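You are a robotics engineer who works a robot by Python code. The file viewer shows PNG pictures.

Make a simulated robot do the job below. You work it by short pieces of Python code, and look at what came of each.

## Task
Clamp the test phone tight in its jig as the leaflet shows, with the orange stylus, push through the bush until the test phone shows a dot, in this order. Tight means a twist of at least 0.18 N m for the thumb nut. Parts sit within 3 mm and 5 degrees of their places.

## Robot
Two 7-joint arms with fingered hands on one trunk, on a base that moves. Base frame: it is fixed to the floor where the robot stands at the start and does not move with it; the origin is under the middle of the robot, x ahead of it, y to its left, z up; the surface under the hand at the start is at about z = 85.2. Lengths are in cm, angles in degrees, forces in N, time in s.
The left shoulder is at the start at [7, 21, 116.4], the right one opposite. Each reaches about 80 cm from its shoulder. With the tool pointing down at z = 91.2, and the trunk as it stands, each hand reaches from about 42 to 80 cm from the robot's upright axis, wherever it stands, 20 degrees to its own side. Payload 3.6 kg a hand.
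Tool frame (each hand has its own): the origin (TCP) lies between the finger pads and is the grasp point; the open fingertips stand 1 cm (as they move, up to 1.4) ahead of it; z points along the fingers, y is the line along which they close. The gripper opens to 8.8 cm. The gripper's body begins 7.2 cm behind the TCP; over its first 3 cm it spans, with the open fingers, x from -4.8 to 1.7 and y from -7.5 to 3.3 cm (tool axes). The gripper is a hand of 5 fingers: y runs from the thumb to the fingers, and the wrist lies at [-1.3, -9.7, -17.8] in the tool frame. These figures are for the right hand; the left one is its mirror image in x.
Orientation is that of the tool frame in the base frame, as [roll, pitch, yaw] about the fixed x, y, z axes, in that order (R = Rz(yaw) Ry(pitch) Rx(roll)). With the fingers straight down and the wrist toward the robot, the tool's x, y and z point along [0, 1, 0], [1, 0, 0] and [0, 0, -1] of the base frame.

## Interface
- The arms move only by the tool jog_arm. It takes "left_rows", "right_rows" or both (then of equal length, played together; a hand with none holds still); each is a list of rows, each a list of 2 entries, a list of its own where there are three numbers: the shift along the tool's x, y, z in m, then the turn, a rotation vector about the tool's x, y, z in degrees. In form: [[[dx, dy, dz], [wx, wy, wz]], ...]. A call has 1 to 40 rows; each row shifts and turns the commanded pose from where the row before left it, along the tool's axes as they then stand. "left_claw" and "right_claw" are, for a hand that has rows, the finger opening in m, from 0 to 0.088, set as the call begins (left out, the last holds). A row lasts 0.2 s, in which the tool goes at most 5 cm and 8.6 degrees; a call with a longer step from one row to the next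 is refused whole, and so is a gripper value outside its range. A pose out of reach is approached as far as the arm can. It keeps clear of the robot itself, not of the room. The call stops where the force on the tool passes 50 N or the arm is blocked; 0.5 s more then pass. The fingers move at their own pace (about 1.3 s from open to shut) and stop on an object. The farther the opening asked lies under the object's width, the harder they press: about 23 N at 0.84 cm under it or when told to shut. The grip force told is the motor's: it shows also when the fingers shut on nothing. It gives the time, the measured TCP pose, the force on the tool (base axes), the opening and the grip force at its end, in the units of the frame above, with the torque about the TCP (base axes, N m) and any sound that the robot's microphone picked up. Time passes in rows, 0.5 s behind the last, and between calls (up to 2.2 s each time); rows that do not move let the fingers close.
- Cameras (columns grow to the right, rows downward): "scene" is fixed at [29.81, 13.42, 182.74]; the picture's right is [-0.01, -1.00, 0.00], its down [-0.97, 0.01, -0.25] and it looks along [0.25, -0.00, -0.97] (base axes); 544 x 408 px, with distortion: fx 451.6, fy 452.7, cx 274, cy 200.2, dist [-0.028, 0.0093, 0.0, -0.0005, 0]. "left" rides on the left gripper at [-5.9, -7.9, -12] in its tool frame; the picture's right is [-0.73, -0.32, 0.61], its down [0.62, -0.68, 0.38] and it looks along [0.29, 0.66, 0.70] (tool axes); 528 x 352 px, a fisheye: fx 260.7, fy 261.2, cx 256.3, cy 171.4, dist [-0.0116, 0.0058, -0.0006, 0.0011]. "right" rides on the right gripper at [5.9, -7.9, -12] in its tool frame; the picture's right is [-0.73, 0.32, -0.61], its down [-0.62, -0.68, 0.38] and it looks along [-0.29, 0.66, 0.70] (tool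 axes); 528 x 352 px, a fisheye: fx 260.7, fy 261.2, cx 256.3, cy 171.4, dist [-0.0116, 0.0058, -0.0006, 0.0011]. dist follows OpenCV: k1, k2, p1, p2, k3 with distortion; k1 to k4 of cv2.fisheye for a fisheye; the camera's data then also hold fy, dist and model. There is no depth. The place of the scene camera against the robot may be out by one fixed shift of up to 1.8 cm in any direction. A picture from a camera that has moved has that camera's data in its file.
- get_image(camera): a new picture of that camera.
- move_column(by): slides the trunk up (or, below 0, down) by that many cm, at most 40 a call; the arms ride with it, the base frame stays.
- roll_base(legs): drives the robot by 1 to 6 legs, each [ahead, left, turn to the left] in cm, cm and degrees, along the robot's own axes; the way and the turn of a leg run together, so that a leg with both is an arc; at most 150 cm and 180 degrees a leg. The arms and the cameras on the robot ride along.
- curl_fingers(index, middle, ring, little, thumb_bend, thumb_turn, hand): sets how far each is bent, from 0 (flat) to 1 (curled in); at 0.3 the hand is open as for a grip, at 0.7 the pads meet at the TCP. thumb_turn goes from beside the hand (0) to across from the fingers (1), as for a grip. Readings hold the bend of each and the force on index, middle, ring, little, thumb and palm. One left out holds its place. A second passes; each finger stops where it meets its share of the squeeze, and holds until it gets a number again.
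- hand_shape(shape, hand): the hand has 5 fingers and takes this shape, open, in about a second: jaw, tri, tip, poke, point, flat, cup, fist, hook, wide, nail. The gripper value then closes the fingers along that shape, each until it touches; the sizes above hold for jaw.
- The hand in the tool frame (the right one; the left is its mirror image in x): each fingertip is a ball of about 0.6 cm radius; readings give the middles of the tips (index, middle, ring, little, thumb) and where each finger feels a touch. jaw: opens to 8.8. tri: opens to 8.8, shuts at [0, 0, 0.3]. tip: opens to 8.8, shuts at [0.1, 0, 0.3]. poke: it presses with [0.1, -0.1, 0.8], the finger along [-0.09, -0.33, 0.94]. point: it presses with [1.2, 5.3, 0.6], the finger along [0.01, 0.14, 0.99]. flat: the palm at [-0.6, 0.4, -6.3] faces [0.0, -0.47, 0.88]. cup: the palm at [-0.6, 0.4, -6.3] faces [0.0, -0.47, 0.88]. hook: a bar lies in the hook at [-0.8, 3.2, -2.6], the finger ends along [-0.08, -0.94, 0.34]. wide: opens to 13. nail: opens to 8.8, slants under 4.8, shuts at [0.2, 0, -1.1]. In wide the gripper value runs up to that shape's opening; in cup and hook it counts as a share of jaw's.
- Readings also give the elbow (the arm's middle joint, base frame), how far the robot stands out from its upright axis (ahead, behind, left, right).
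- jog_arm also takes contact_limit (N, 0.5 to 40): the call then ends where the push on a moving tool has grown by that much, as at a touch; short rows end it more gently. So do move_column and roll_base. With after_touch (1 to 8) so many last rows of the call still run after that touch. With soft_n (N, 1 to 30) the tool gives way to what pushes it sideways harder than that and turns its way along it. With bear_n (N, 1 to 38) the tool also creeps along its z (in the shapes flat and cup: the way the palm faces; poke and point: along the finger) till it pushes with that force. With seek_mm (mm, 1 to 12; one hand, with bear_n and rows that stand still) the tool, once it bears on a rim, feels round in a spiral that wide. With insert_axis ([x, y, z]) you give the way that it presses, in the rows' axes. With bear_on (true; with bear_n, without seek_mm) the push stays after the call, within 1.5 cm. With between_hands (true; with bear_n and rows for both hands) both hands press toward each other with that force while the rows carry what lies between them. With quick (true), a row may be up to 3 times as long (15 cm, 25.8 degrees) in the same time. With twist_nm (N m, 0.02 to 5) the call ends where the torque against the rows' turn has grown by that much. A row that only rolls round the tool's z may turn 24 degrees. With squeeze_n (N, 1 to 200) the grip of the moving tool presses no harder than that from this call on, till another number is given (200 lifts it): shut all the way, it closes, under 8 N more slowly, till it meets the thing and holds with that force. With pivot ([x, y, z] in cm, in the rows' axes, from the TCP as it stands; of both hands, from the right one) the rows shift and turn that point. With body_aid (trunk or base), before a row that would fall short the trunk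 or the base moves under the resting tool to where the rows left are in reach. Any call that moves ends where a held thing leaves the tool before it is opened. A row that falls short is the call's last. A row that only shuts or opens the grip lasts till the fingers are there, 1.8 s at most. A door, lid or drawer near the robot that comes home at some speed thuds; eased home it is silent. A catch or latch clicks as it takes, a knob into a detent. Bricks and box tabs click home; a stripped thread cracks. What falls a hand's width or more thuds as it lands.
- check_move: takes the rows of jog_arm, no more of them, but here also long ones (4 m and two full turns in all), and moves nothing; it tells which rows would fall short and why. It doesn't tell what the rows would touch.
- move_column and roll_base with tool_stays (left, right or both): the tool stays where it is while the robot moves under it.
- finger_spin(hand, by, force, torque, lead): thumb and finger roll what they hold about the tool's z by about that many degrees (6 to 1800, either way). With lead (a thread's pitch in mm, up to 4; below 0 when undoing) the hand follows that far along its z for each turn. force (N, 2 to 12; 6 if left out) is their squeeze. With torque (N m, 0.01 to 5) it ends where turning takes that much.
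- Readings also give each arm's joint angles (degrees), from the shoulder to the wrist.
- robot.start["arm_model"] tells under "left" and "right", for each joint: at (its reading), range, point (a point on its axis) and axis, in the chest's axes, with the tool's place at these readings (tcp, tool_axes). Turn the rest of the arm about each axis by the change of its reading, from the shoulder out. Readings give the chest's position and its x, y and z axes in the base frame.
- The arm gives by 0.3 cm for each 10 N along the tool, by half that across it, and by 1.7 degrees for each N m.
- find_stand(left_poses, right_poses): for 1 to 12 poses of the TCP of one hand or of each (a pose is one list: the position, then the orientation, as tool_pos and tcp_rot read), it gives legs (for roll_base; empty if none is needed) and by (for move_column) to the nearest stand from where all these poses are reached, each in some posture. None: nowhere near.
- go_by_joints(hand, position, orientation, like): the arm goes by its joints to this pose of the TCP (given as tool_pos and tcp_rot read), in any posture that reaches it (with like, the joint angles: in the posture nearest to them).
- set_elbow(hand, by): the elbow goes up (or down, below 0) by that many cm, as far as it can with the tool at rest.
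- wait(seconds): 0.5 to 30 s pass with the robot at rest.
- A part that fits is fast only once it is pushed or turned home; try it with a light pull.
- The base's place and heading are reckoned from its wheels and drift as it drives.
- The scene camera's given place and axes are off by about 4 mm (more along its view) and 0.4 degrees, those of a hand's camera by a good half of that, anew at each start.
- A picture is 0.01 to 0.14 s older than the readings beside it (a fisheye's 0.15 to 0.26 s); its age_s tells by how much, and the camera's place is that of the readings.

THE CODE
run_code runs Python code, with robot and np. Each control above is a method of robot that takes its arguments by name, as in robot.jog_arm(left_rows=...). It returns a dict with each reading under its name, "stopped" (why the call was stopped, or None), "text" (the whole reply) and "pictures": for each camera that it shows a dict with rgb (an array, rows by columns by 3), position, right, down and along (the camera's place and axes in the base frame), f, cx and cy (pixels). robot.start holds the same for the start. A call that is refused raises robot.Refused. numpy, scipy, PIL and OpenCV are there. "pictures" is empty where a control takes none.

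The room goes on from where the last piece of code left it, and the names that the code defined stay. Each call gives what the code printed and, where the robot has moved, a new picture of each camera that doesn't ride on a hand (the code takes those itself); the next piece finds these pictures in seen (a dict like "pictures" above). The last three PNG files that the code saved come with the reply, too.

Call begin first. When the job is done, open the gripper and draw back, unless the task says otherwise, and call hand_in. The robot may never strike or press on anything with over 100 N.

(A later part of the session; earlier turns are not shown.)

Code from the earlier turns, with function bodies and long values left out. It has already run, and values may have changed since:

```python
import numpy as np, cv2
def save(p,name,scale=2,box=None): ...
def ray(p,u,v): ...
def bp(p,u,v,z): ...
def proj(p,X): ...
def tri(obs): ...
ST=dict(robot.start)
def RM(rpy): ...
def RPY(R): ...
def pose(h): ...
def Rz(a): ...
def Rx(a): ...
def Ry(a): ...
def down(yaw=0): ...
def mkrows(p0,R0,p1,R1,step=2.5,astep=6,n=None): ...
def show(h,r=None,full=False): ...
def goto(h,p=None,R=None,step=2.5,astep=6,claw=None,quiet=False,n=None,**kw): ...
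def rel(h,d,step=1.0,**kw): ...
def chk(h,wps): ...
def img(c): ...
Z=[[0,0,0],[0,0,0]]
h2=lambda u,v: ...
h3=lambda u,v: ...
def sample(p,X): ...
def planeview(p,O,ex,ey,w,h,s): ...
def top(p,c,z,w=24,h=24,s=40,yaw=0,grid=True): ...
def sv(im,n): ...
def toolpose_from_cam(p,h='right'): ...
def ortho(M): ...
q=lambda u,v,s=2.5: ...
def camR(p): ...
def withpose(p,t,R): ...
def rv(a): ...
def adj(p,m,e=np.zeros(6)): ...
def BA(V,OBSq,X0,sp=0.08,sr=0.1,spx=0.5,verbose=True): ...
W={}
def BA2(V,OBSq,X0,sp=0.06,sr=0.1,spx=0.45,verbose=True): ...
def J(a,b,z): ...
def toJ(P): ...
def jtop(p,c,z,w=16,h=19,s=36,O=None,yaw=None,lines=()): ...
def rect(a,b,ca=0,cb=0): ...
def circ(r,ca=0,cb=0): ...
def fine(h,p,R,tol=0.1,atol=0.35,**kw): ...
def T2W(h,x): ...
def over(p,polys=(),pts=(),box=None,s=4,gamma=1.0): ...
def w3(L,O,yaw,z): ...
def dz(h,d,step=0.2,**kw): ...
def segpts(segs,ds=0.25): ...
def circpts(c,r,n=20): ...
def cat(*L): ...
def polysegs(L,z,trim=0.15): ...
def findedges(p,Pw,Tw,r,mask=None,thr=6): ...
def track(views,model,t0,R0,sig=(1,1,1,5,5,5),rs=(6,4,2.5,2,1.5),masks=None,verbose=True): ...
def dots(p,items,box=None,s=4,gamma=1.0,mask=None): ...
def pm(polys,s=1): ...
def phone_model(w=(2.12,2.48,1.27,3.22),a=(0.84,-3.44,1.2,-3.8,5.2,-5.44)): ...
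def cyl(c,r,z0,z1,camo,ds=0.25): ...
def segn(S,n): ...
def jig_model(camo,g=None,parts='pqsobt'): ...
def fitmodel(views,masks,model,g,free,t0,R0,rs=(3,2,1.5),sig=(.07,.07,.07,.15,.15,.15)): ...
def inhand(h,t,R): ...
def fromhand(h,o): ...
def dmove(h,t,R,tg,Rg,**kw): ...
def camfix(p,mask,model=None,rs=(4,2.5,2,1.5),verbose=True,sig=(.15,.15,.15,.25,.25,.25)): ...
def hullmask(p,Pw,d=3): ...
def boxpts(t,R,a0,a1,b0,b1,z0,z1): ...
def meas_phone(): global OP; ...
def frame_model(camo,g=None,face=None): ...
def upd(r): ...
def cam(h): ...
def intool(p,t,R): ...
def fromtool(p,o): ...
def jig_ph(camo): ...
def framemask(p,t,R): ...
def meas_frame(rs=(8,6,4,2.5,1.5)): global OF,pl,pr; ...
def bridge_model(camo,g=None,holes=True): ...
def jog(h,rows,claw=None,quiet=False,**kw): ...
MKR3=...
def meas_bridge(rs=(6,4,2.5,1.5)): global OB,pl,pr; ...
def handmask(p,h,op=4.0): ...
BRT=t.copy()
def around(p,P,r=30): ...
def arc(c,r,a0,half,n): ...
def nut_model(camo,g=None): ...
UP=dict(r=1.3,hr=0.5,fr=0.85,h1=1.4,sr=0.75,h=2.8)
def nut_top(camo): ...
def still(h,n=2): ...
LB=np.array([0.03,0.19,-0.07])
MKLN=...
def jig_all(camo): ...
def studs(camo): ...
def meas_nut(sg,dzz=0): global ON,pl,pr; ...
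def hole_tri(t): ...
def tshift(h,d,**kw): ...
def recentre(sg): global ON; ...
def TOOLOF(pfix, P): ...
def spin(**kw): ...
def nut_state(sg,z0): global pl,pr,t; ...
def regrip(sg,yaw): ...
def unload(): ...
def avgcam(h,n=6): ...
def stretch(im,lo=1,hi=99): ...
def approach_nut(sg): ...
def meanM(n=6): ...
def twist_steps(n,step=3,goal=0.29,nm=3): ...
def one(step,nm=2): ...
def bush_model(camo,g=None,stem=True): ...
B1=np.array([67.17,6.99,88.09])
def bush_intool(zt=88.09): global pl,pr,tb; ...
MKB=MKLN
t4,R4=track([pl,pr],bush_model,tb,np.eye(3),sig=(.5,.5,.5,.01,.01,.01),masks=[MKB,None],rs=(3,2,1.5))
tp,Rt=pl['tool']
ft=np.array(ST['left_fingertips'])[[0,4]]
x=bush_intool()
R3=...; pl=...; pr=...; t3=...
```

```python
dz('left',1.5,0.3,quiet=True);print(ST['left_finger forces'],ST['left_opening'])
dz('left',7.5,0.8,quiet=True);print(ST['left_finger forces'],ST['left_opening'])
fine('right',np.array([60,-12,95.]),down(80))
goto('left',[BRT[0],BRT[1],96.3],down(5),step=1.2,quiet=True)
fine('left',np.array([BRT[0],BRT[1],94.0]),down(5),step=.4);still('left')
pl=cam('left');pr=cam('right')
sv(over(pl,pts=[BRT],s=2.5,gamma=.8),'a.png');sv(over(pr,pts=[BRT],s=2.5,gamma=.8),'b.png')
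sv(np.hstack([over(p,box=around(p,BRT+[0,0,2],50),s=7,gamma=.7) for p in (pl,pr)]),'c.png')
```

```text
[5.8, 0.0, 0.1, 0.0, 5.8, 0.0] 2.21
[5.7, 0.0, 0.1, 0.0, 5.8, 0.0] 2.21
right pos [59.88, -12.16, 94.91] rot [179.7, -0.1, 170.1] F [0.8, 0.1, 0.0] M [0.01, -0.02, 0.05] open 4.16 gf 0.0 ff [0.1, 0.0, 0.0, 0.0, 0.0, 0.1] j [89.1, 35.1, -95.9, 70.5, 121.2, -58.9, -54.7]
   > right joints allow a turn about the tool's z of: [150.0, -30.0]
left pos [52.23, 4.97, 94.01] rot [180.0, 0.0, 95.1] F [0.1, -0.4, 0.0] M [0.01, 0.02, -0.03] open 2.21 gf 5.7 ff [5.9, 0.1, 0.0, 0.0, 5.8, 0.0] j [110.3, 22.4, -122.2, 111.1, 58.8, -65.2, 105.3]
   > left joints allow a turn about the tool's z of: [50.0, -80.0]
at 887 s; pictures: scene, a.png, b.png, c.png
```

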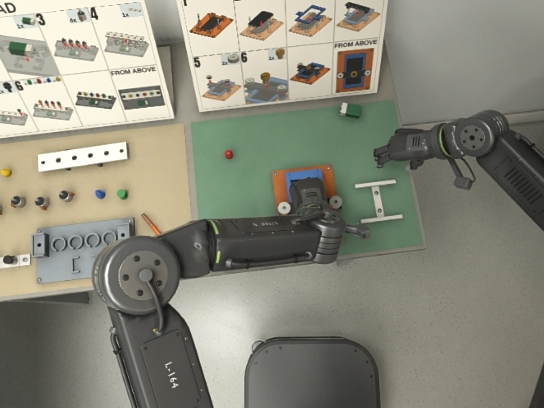

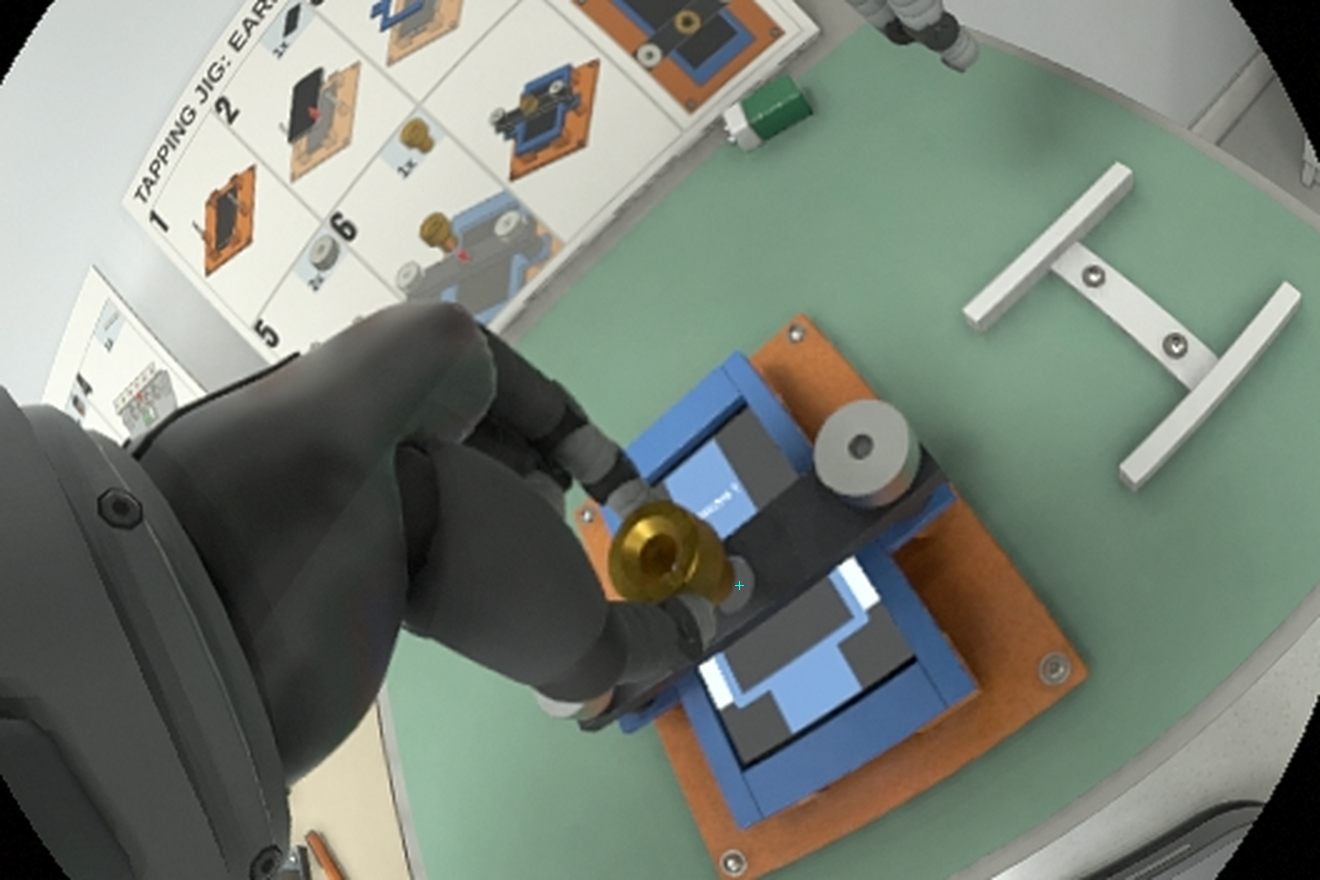

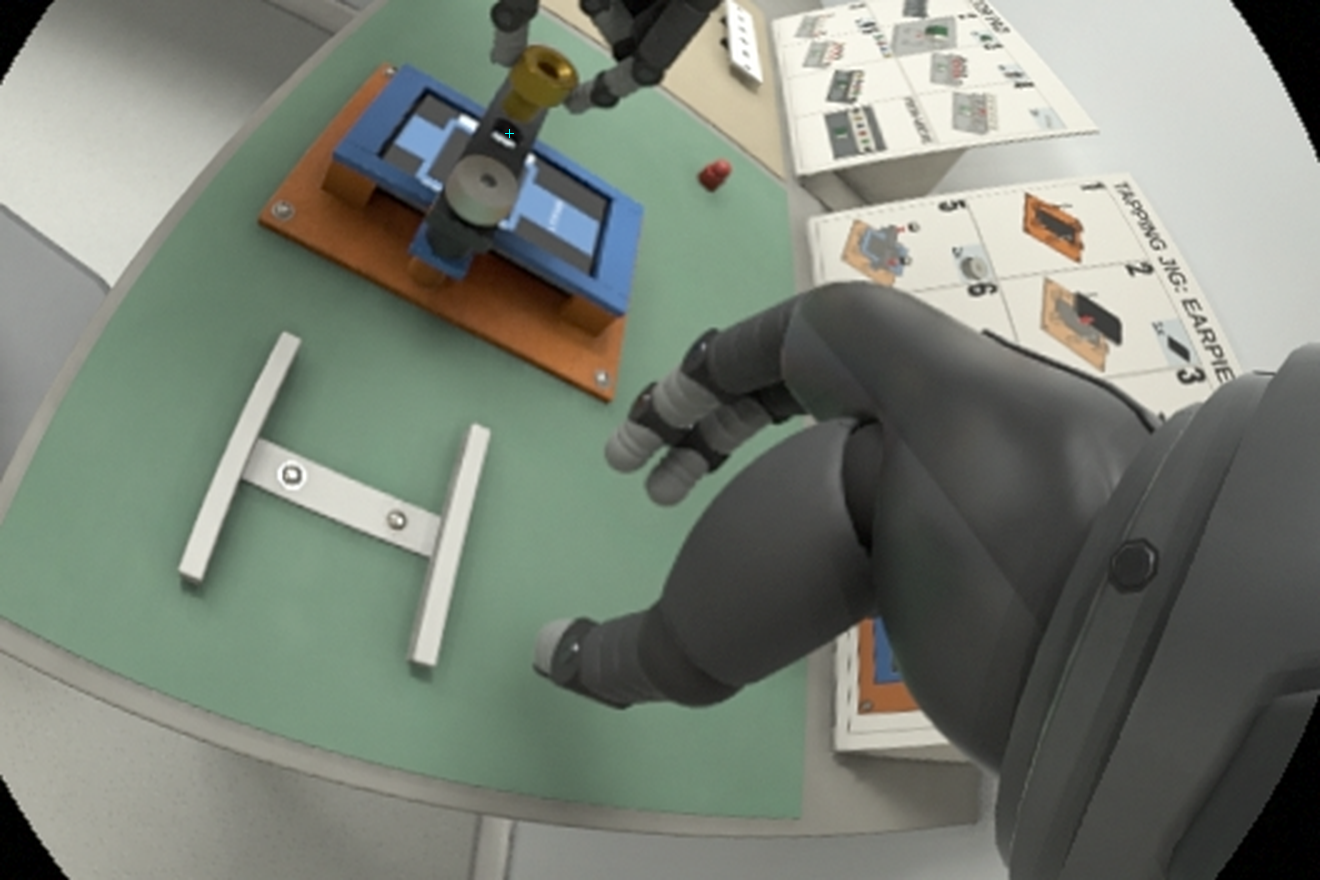

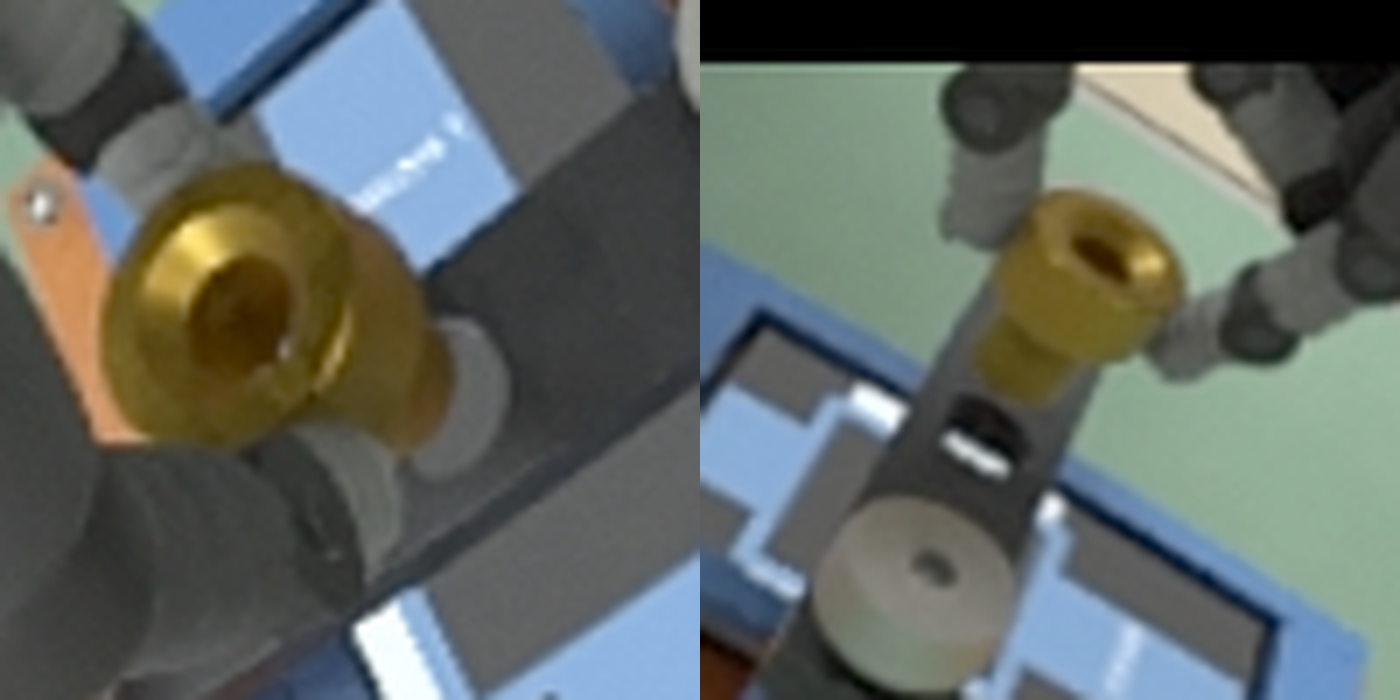

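```python
MKLB=MKLN|pm([[(600,598),(690,590),(720,610),(715,660),(600,720)]],2.5)
OB=(np.array([0,0.05,-0.45]),np.diag([1.,-1,-1]))
def bush_tilt_model(camo): return bush_model(camo)
def meas_bush(t0=None,R0=None,hole=False):
    global pl,pr,tb,Rb,HOLE
    pl=cam('left');pr=cam('right')
    tp,Rt=pl['tool'];t=tp+Rt@OB[0] if t0 is None else t0
    R=np.eye(3) if R0 is None else R0
    nm=lambda p:hullmask(p,boxpts(t,np.eye(3),-1.3,1.3,-1.3,1.3,-1.3,0),2)|hullmask(p,boxpts(t,np.eye(3),-.8,.8,-.8,.8,-2.8,-1),2)
    hm=handmask(pr,'left',1.7);o=pl
    pl=camfix(pl,MKLB|nm(pl),jig_all,rs=(5,3,2,1.5),verbose=False);pr=camfix(pr,MKR3|nm(pr)|hm,jig_all,rs=(5,3,2,1.5),verbose=False)
    dR=camR(pl)@camR(o).T;t=pl['position']+dR@(t-o['position'])
    if hole:
        HOLE,_=track([pl,pr],circpts([0,0,0],0.82,30),BRT,np.eye(3),sig=(.1,.1,.05,.01,.01,.01),masks=[MKLB|hullmask(pl,t+circpts([0,0,-2.77],.8,12)[0],2),None],rs=(2,1.5))
    tb,Rb=track([pl,pr],bush_model,t,R,sig=(.3,.3,.3,3,3,.01),masks=[MKLB,None],rs=(3,2,1.5),verbose=False)
    bot=tb+Rb@[0,0,-UP['h']]
    print('top-hole',tb-BRT,'bottom-hole',bot-BRT,'tilt',RPY(Rb)[:2],'in tool',TOOLOF(pl,tb)-LB)
    sv(np.hstack([dots(p,[(bush_model,tb,Rb),(circpts([0,0,0],0.82,30),BRT,np.eye(3))],box=around(p,tb-[0,0,1.8],42),s=9,gamma=.7) for p in (pl,pr)]),'c.png')
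    return bot-BRT
e=meas_bush(hole=True);print(HOLE,BRT)
```

```text
fit t [52.33  4.96 90.54] rpy [ 0.  0. -0.] n 40 med px 0.25 sd [0.03 0.03 0.03 0.01 0.01 0.01]
top-hole [-0.17 -0.25  4.03] bottom-hole [-0.28 -0.23  1.26] tilt [0.53 2.37] in tool [-0.05 -0.03 -0.51]
[52.33  4.96 90.54] [52.32  5.   90.55]
at 887 s; pictures: c.png
```

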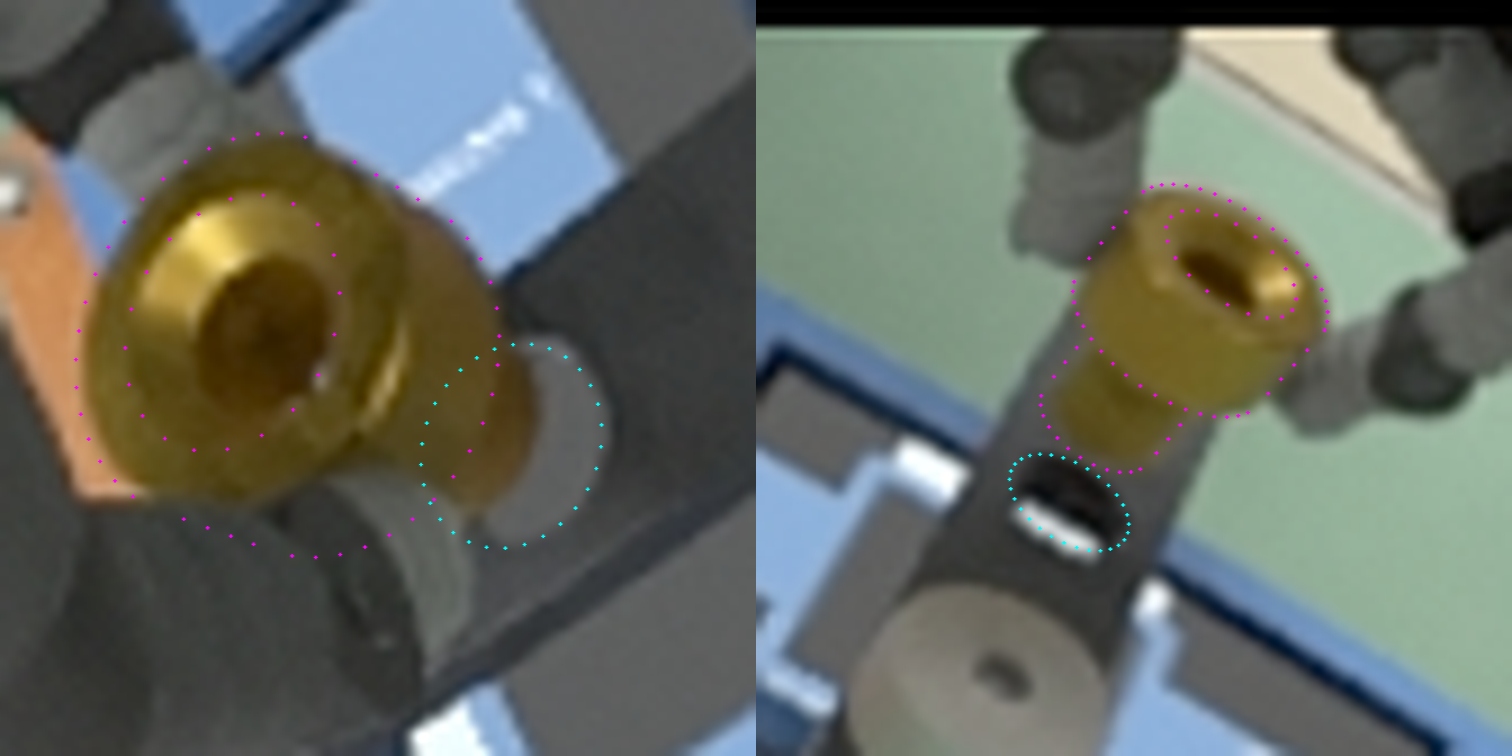

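```python
def bush_model(camo,g=None,stem=True):
    g=g or UP;a0=np.arctan2(camo[1],camo[0]);el=np.degrees(np.arctan2(camo[2],np.hypot(camo[0],camo[1])))
    L=[arc([0,0,0],g['r'],a0+np.pi,1.5,20),arc([0,0,-g['h1']],g['r'],a0,1.3,18),arc([0,0,-g['fd']],g['hr'],a0+np.pi,1.2,10)]
    def sil(r,z0,z1,n):
        P=[]
        for a,b in cyl([0,0],r,z0,z1,camo): P.append(np.linspace(a,b,n))
        P=np.concatenate(P);return P,np.tile([0,0,1.],(len(P),1))
    L.append(sil(g['r'],-.25,-g['h1']+.2,4))
    if stem:
        if el<42:
            L.append(arc([0,0,-g['h']],g['sr'],a0,1.3,12));L.append(sil(g['sr'],-g['h']+.2,-g['h']+.7,3))
        else: L.append(arc([0,0,-g['h']],g['sr'],a0,.9,10))
    return cat(*L)
UP.update(r=1.25,sr=0.72,fd=0.35,hr=0.52)
g,t2,R2,E=fitmodel([pl,pr],[MKLB,None],bush_model,UP,['r','h1','sr','h','hr','fd'],tb,np.eye(3),rs=(2,1.5,1.2),sig=(.03,.03,.03,.1,.1,.1))
sv(np.hstack([dots(p,[(lambda c:bush_model(c,g),t2+e[:3],rv(e[3:])@R2)],box=around(p,t2-[0,0,1.8],42),s=9,gamma=.7) for p,e in zip((pl,pr),E)]),'c.png')
```

```text
{'r': 1.243, 'hr': 0.542, 'fr': 0.86, 'h1': 1.247, 'sr': 0.68, 'h': 2.714, 'fd': 0.326} [52.15  4.72 94.61] [-0.01  1.34 -0.  ]
[[-0.01 -0.01 -0.01 -0.    0.01  0.  ]
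 [ 0.01  0.01  0.01  0.   -0.   -0.  ]]
at 887 s; pictures: c.png
```

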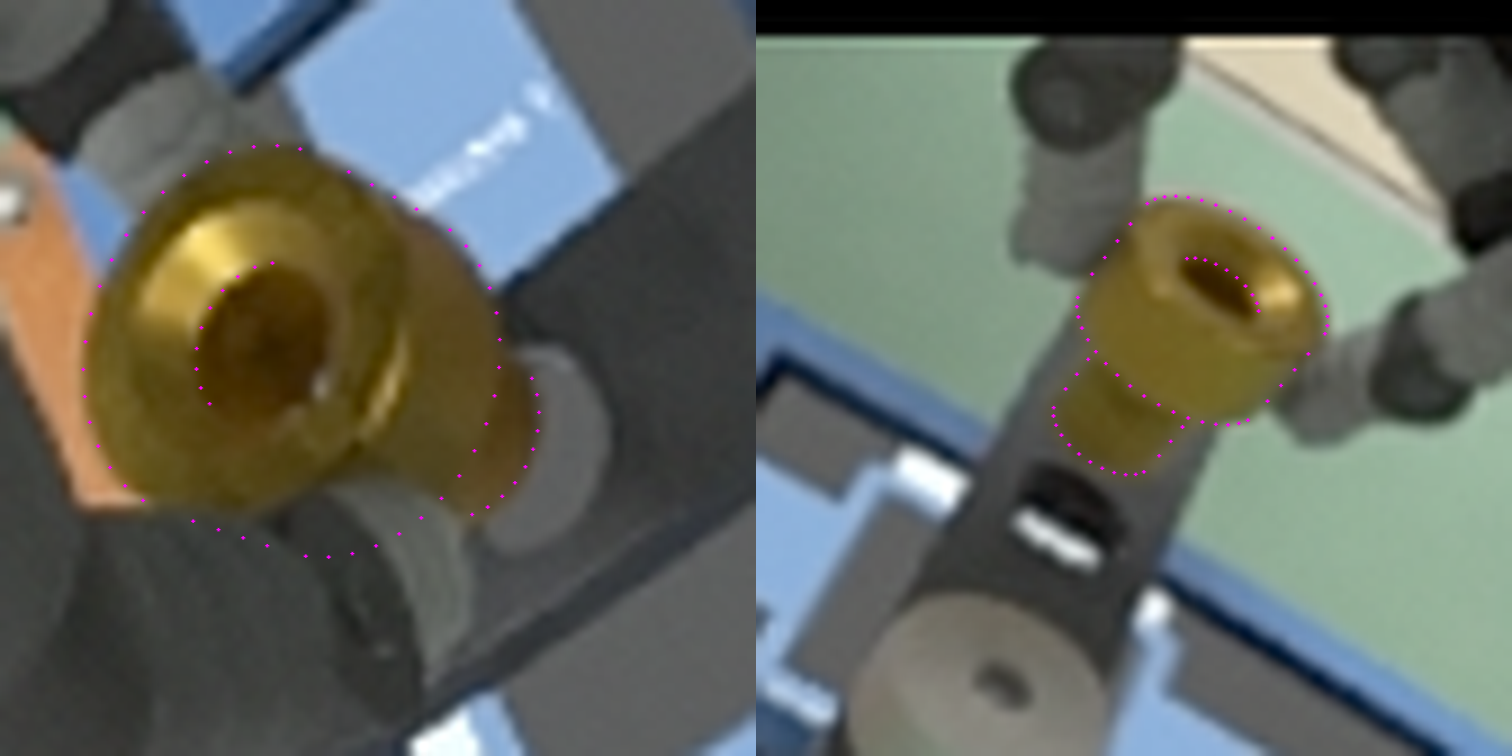

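```python
UP.update(r=1.25,sr=0.70,fd=0.33,hr=0.54,h=2.73,h1=1.24)
BRT=np.array([52.33,4.97,90.55])
def wshift(h,d,**kw):
    p,R=pose(h);return tshift(h,R.T@np.array(d),**kw)
e=meas_bush()
for i in range(4):
    wshift('left',[-e[0]*.85,-e[1]*.85,(0.35-e[2])*.8],quiet=True,contact_limit=2.5);still('left')
    e=meas_bush()
    if np.hypot(e[0],e[1])<0.05:break
```

```text
top-hole [-0.19 -0.27  4.07] bottom-hole [-0.25 -0.24  1.34] tilt [0.49 1.34] in tool [-0.08 -0.05 -0.54]
top-hole [-0.03 -0.13  3.28] bottom-hole [-0.08 -0.11  0.55] tilt [0.25 0.9 ] in tool [-0.08 -0.06 -0.54]
top-hole [0.08 0.04 3.2 ] bottom-hole [0.06 0.05 0.47] tilt [0.25 0.38] in tool [-0.07 -0.05 -0.53]
top-hole [-0.01 -0.03  3.13] bottom-hole [-0.06  0.    0.4 ] tilt [0.62 1.  ] in tool [-0.09 -0.05 -0.54]
top-hole [ 0.12 -0.05  3.03] bottom-hole [ 0.09 -0.04  0.3 ] tilt [0.22 0.66] in tool [-0.08 -0.04 -0.52]
at 892 s; pictures: scene, c.png
```

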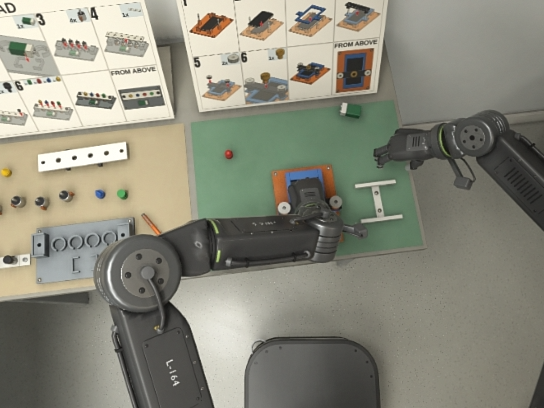

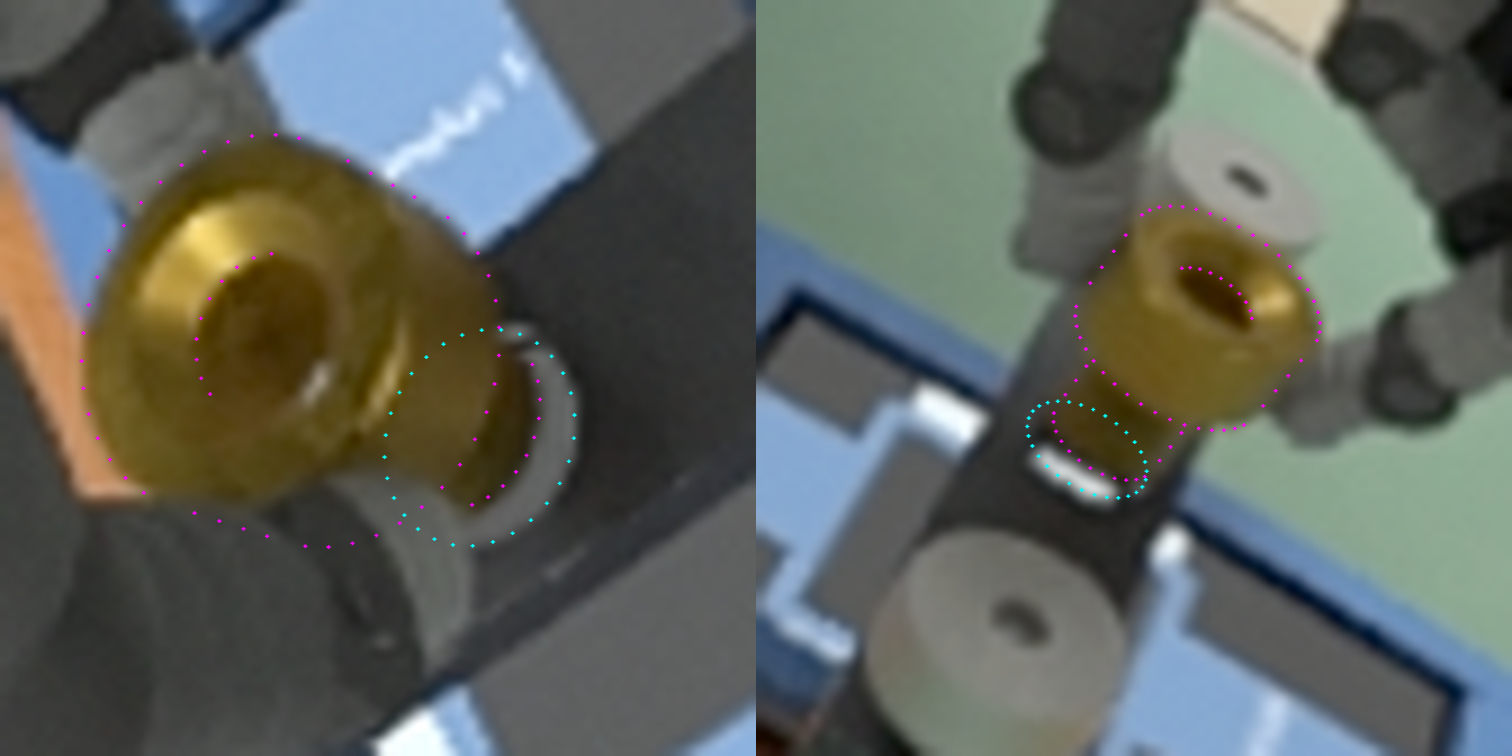

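```python
wshift('left',[-0.04,0.02,-0.1],quiet=True,contact_limit=2);still('left')
e=meas_bush()
r=dz('left',-0.6,0.1,contact_limit=2);still('left');print(ST['left_mean force'])
e=meas_bush()
```

```text
top-hole [0.08 0.05 2.88] bottom-hole [0.01 0.06 0.15] tilt [0.26 1.44] in tool [-0.07 -0.03 -0.52]
left pos [52.48, 5.2, 92.18] rot [180.0, 0.0, 95.1] F [0.3, -0.6, 0.1] M [0.02, 0.01, 0.0] open 2.14 gf 6.5 ff [4.5, 0.0, 0.0, 0.1, 4.6, 0.1] j [108.3, 21.9, -123.8, 110.2, 56.1, -64.0, 106.8]
   > left joints allow a turn about the tool's z of: [50.0, -80.0]
[0.0, -0.48, -0.61]
top-hole [ 0.02 -0.02  2.26] bottom-hole [-0.03 -0.02 -0.47] tilt [-0.01  0.95] in tool [-0.07 -0.06 -0.54]
at 896 s; pictures: scene, c.png
```

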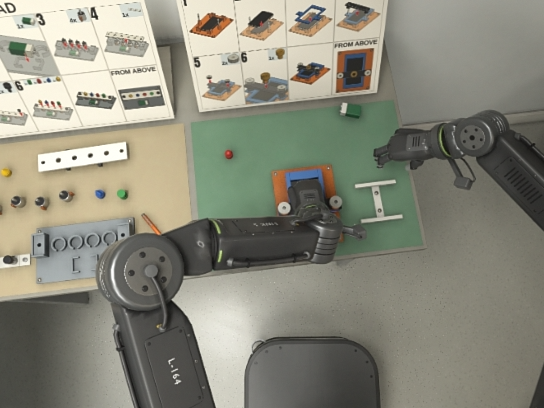

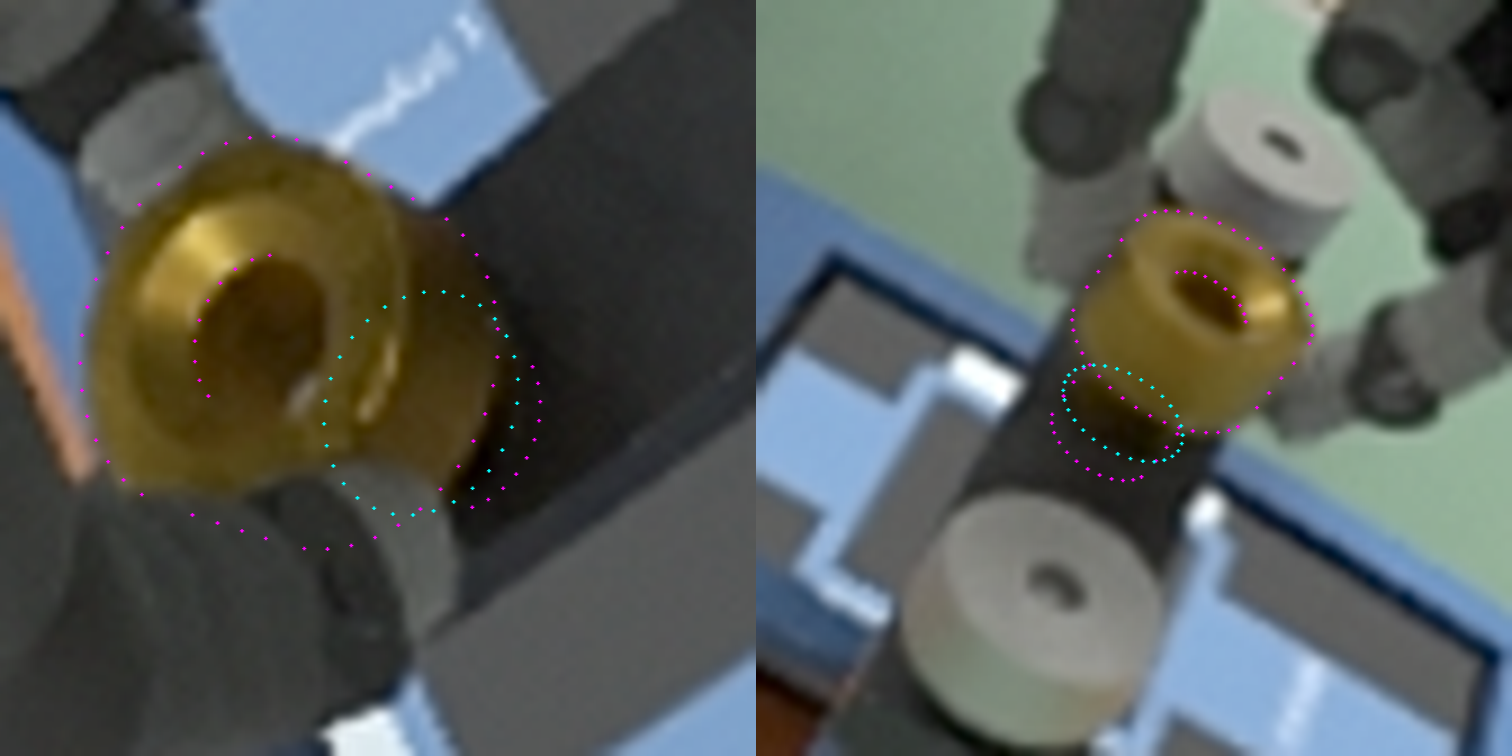

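```python
r=dz('left',-1.15,0.1,contact_limit=2);still('left');print(ST['left_mean force'])
e=meas_bush()
```

```text
left pos [52.49, 5.09, 91.37] rot [180.0, 0.0, 95.1] F [0.6, -0.2, -1.1] M [-0.01, 0.0, 0.0] open 1.63 gf 5.8 ff [5.7, 0.1, 0.0, 0.0, 5.2, 0.0] j [107.1, 21.7, -124.0, 109.6, 54.9, -63.8, 107.3] STOPPED: stopped in row 12 (left hand): the force on the tool changed by as much as was asked; the commanded pose now lies on the row's line, as far along as the tool got
   > left joints allow a turn about the tool's z of: [50.0, -80.0]
   > heard: snap
   > stopped in row 12 (left hand): the force on the tool changed by as much as was asked; the commanded pose now lies on the row's line, as far along as the tool got
[0.5, -0.2, -1.1]
top-hole [ 0.   -0.03  1.31] bottom-hole [-0.03 -0.07 -1.42] tilt [-0.96  0.78] in tool [-0.04 -0.13 -0.43]
at 899 s; pictures: scene, c.png
```

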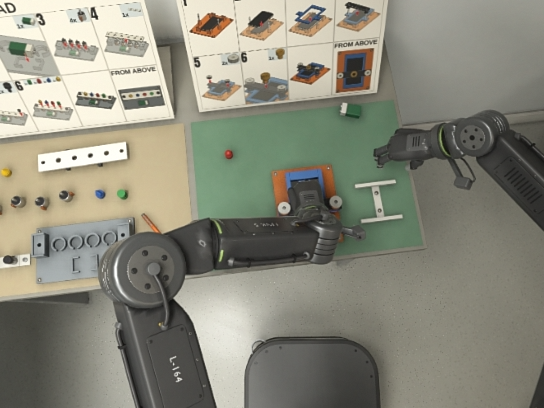

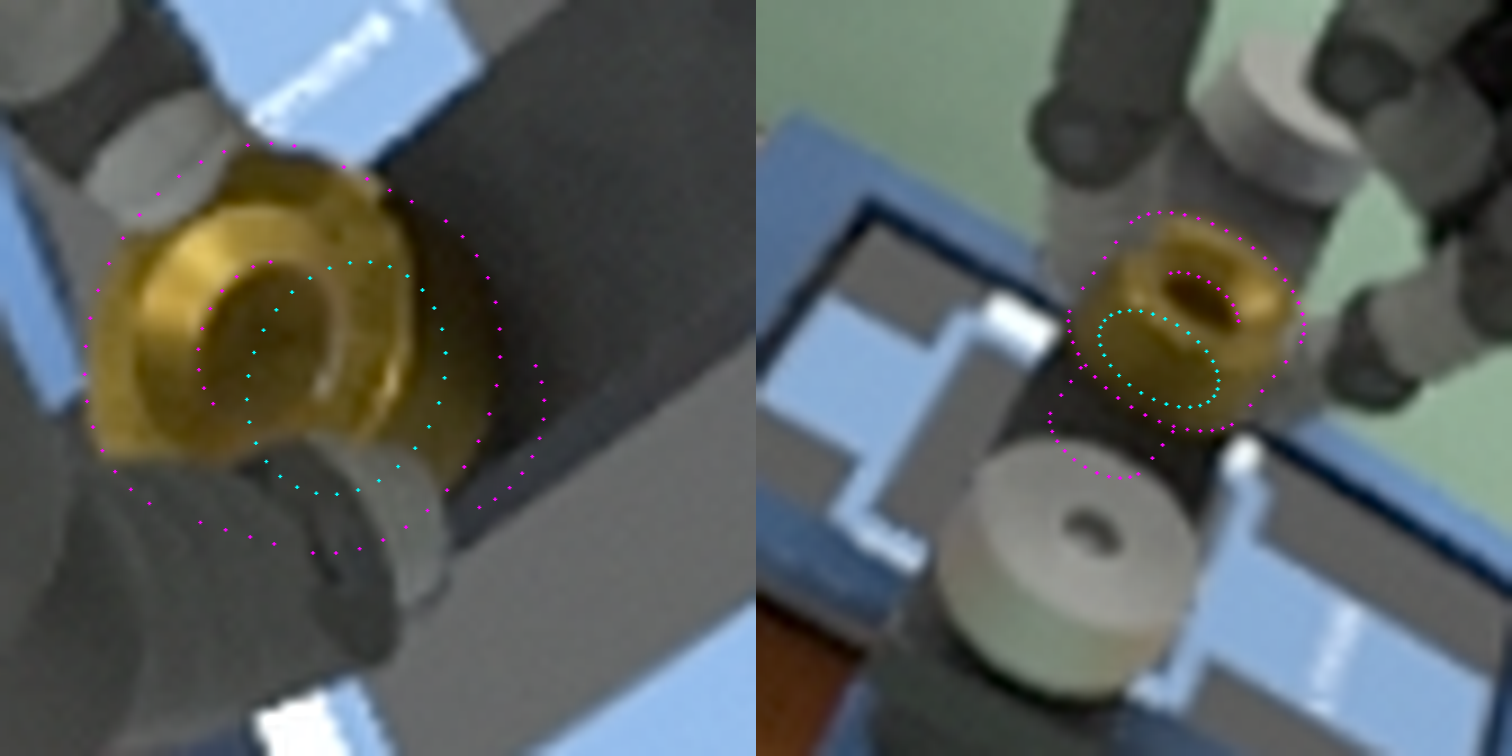

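```python
jog('left',[Z]*5,claw=0.04)
dz('left',2.5,0.4,quiet=True);still('left')
e=meas_bush(t0=BRT+[0,0,1.25])
sv(over(pl,s=2.5,gamma=.8),'a.png')
sv(np.hstack([over(p,box=around(p,BRT+[0,0,.5],42),s=9,gamma=.6) for p in (pl,pr)]),'b.png')
```

```text
left pos [52.42, 5.09, 91.3] rot [180.0, 0.0, 95.1] F [0.4, 0.4, 1.0] M [0.01, -0.01, 0.02] open 3.95 gf 0.1 ff [0.0, 0.0, 0.0, 0.0, 0.1, 0.0] j [107.0, 21.7, -124.0, 109.8, 54.8, -63.9, 107.4]
   > left joints allow a turn about the tool's z of: [50.0, -80.0]
top-hole [-0.01 -0.12  0.84] bottom-hole [-0.09 -0.15 -1.89] tilt [-0.73  1.71] in tool [-0.13 -0.02  2.53]
at 903 s; pictures: scene, c.png, a.png, b.png
```

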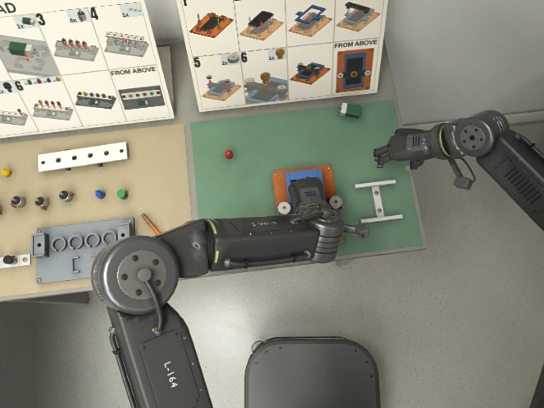

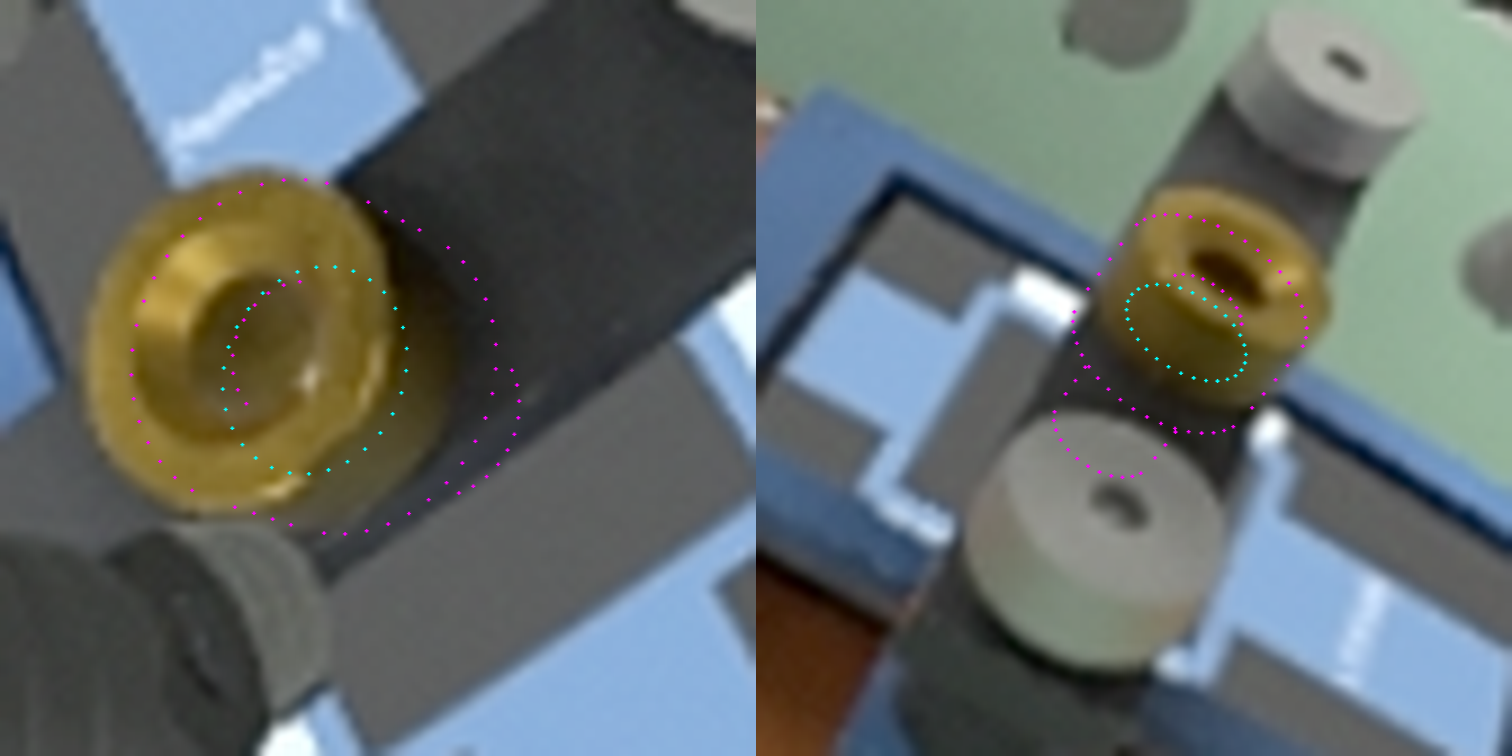

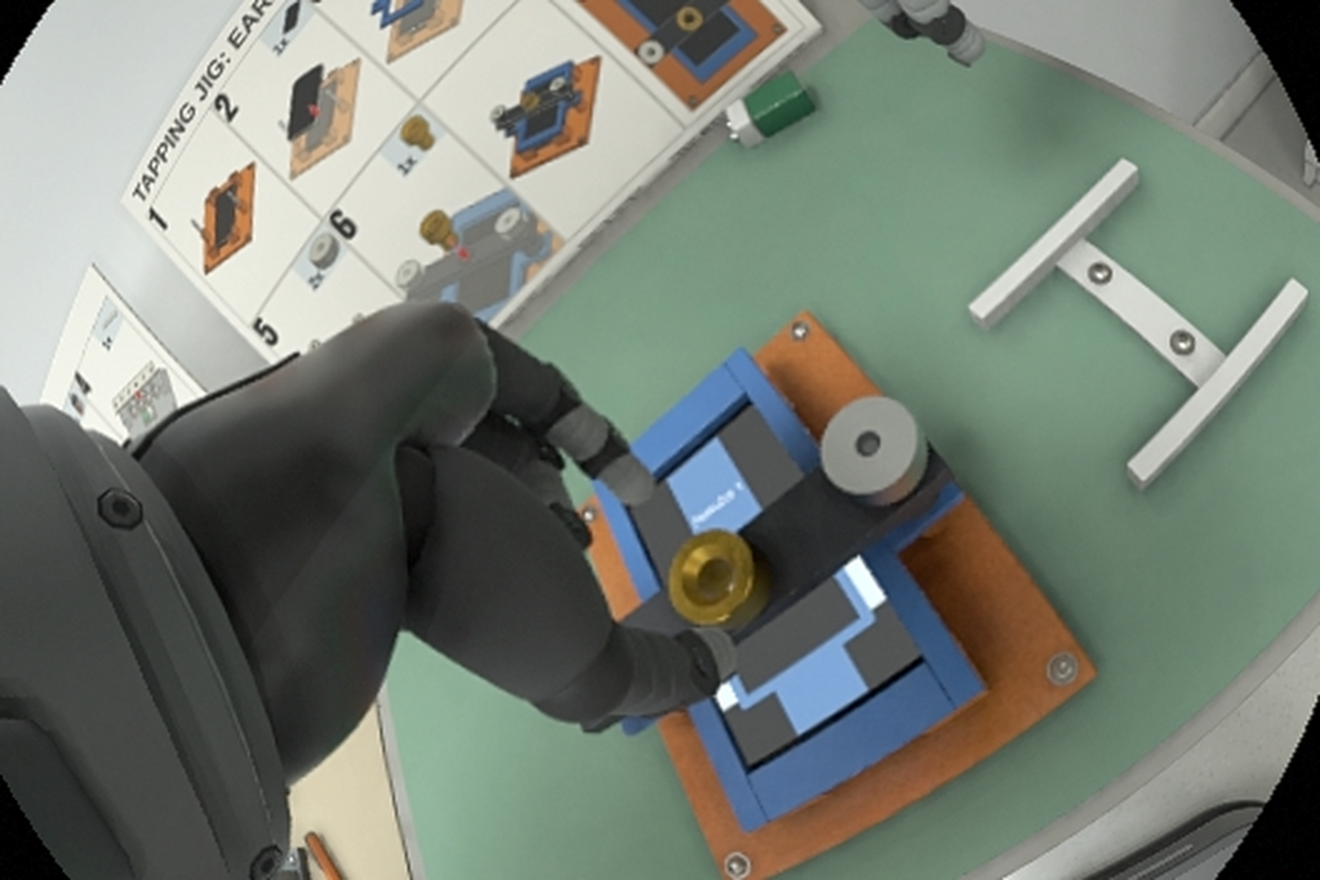

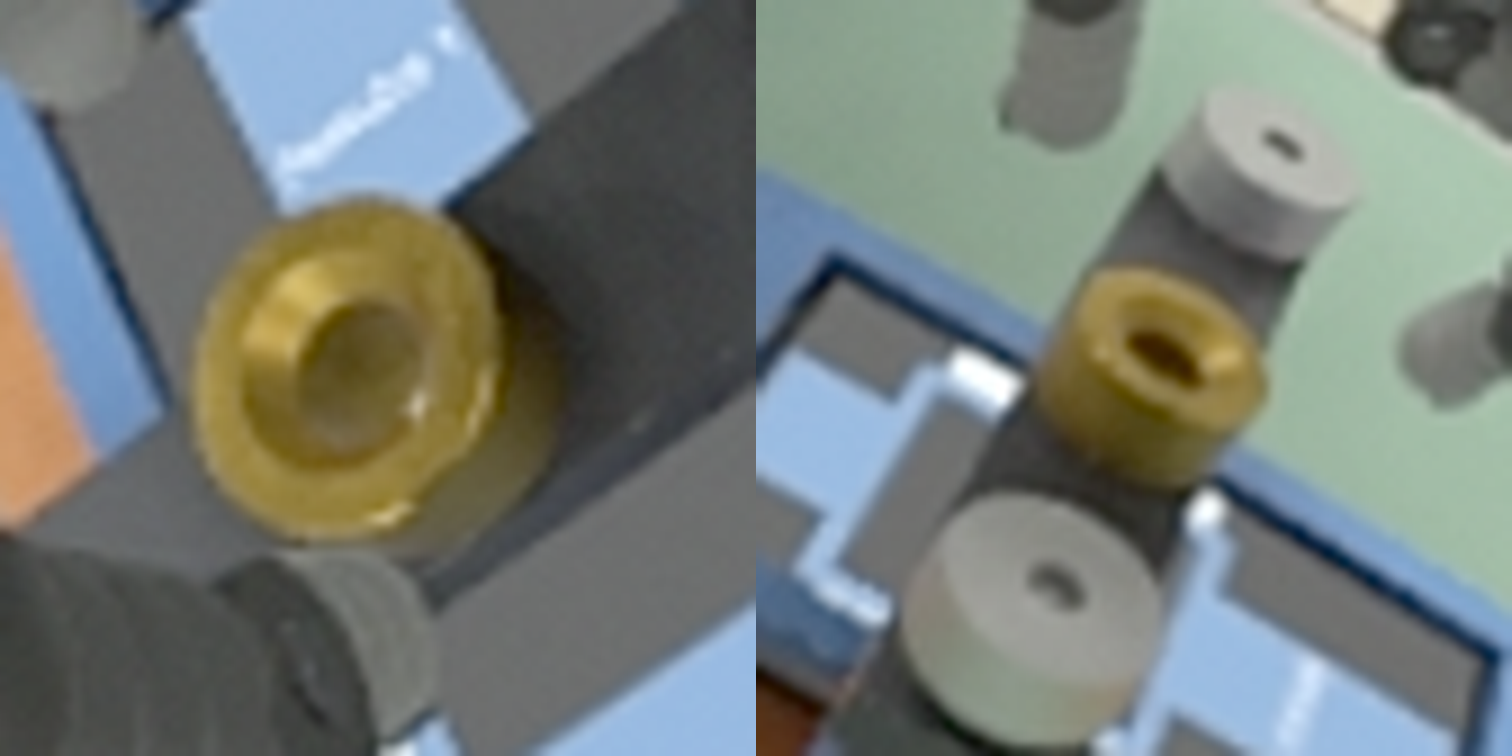

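```python
bm2=lambda c:bush_model(c,stem=False)
tb,Rb=track([pl,pr],bm2,BRT+[0,0,1.27],np.eye(3),sig=(.3,.3,.3,3,3,.01),masks=[pm([[(600,630),(740,625),(740,700),(600,720)]],2.5),None],rs=(2,1.5,1.2));print(tb-BRT)
BUSH=tb.copy()
sv(np.hstack([dots(p,[(bm2,tb,Rb)],box=around(p,tb-[0,0,.8],42),s=9,gamma=.7) for p in (pl,pr)]),'c.png')
dz('left',3,0.6,quiet=True)
print(chk('left',[([46,12,94],down(-5))])['text'])
fine('left',np.array([46,12,94.]),down(-5));still('left')
pl=cam('left');W['base_screen']=pl
sv(over(pl,s=2.5,gamma=.8),'a.png');sv(over(pl,box=around(pl,[52.33,4.97,87.85],70),s=8,gamma=.8),'b.png')
```

```text
fit t [52.34  4.97 91.85] rpy [-1.69  0.7  -0.01] n 94 med px 0.18 sd [0.03 0.03 0.03 1.65 1.99 0.01]
[ 0.01 -0.    1.3 ]
every row is in reach
left fingertips at the last pose, as now bent (base frame): [[48.5, 11.8, 93.6], [45.7, 12.8, 98.0], [45.5, 14.2, 98.7], [45.5, 15.2, 99.2], [43.3, 12.3, 93.8]]
every row is in reach
left fingertips at the last pose, as now bent (base frame): [[48.5, 11.8, 93.6], [45.7, 12.8, 98.0], [45.5, 14.2, 98.7], [45.5, 15.2, 99.2], [43.3, 12.3, 93.8]]
left pos [46.05, 12.08, 94.06] rot [179.9, 0.3, 85.1] F [-0.6, 0.2, 0.5] M [-0.01, 0.01, 0.02] open 3.95 gf 0.0 ff [0.0, 0.0, 0.0, 0.0, 0.1, 0.0] j [114.1, 41.5, -127.0, 130.5, 48.8, -61.7, 98.4]
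   > left joints allow a turn about the tool's z of: [40.0, -120.0]
at 907 s; pictures: scene, c.png, a.png, b.png
```

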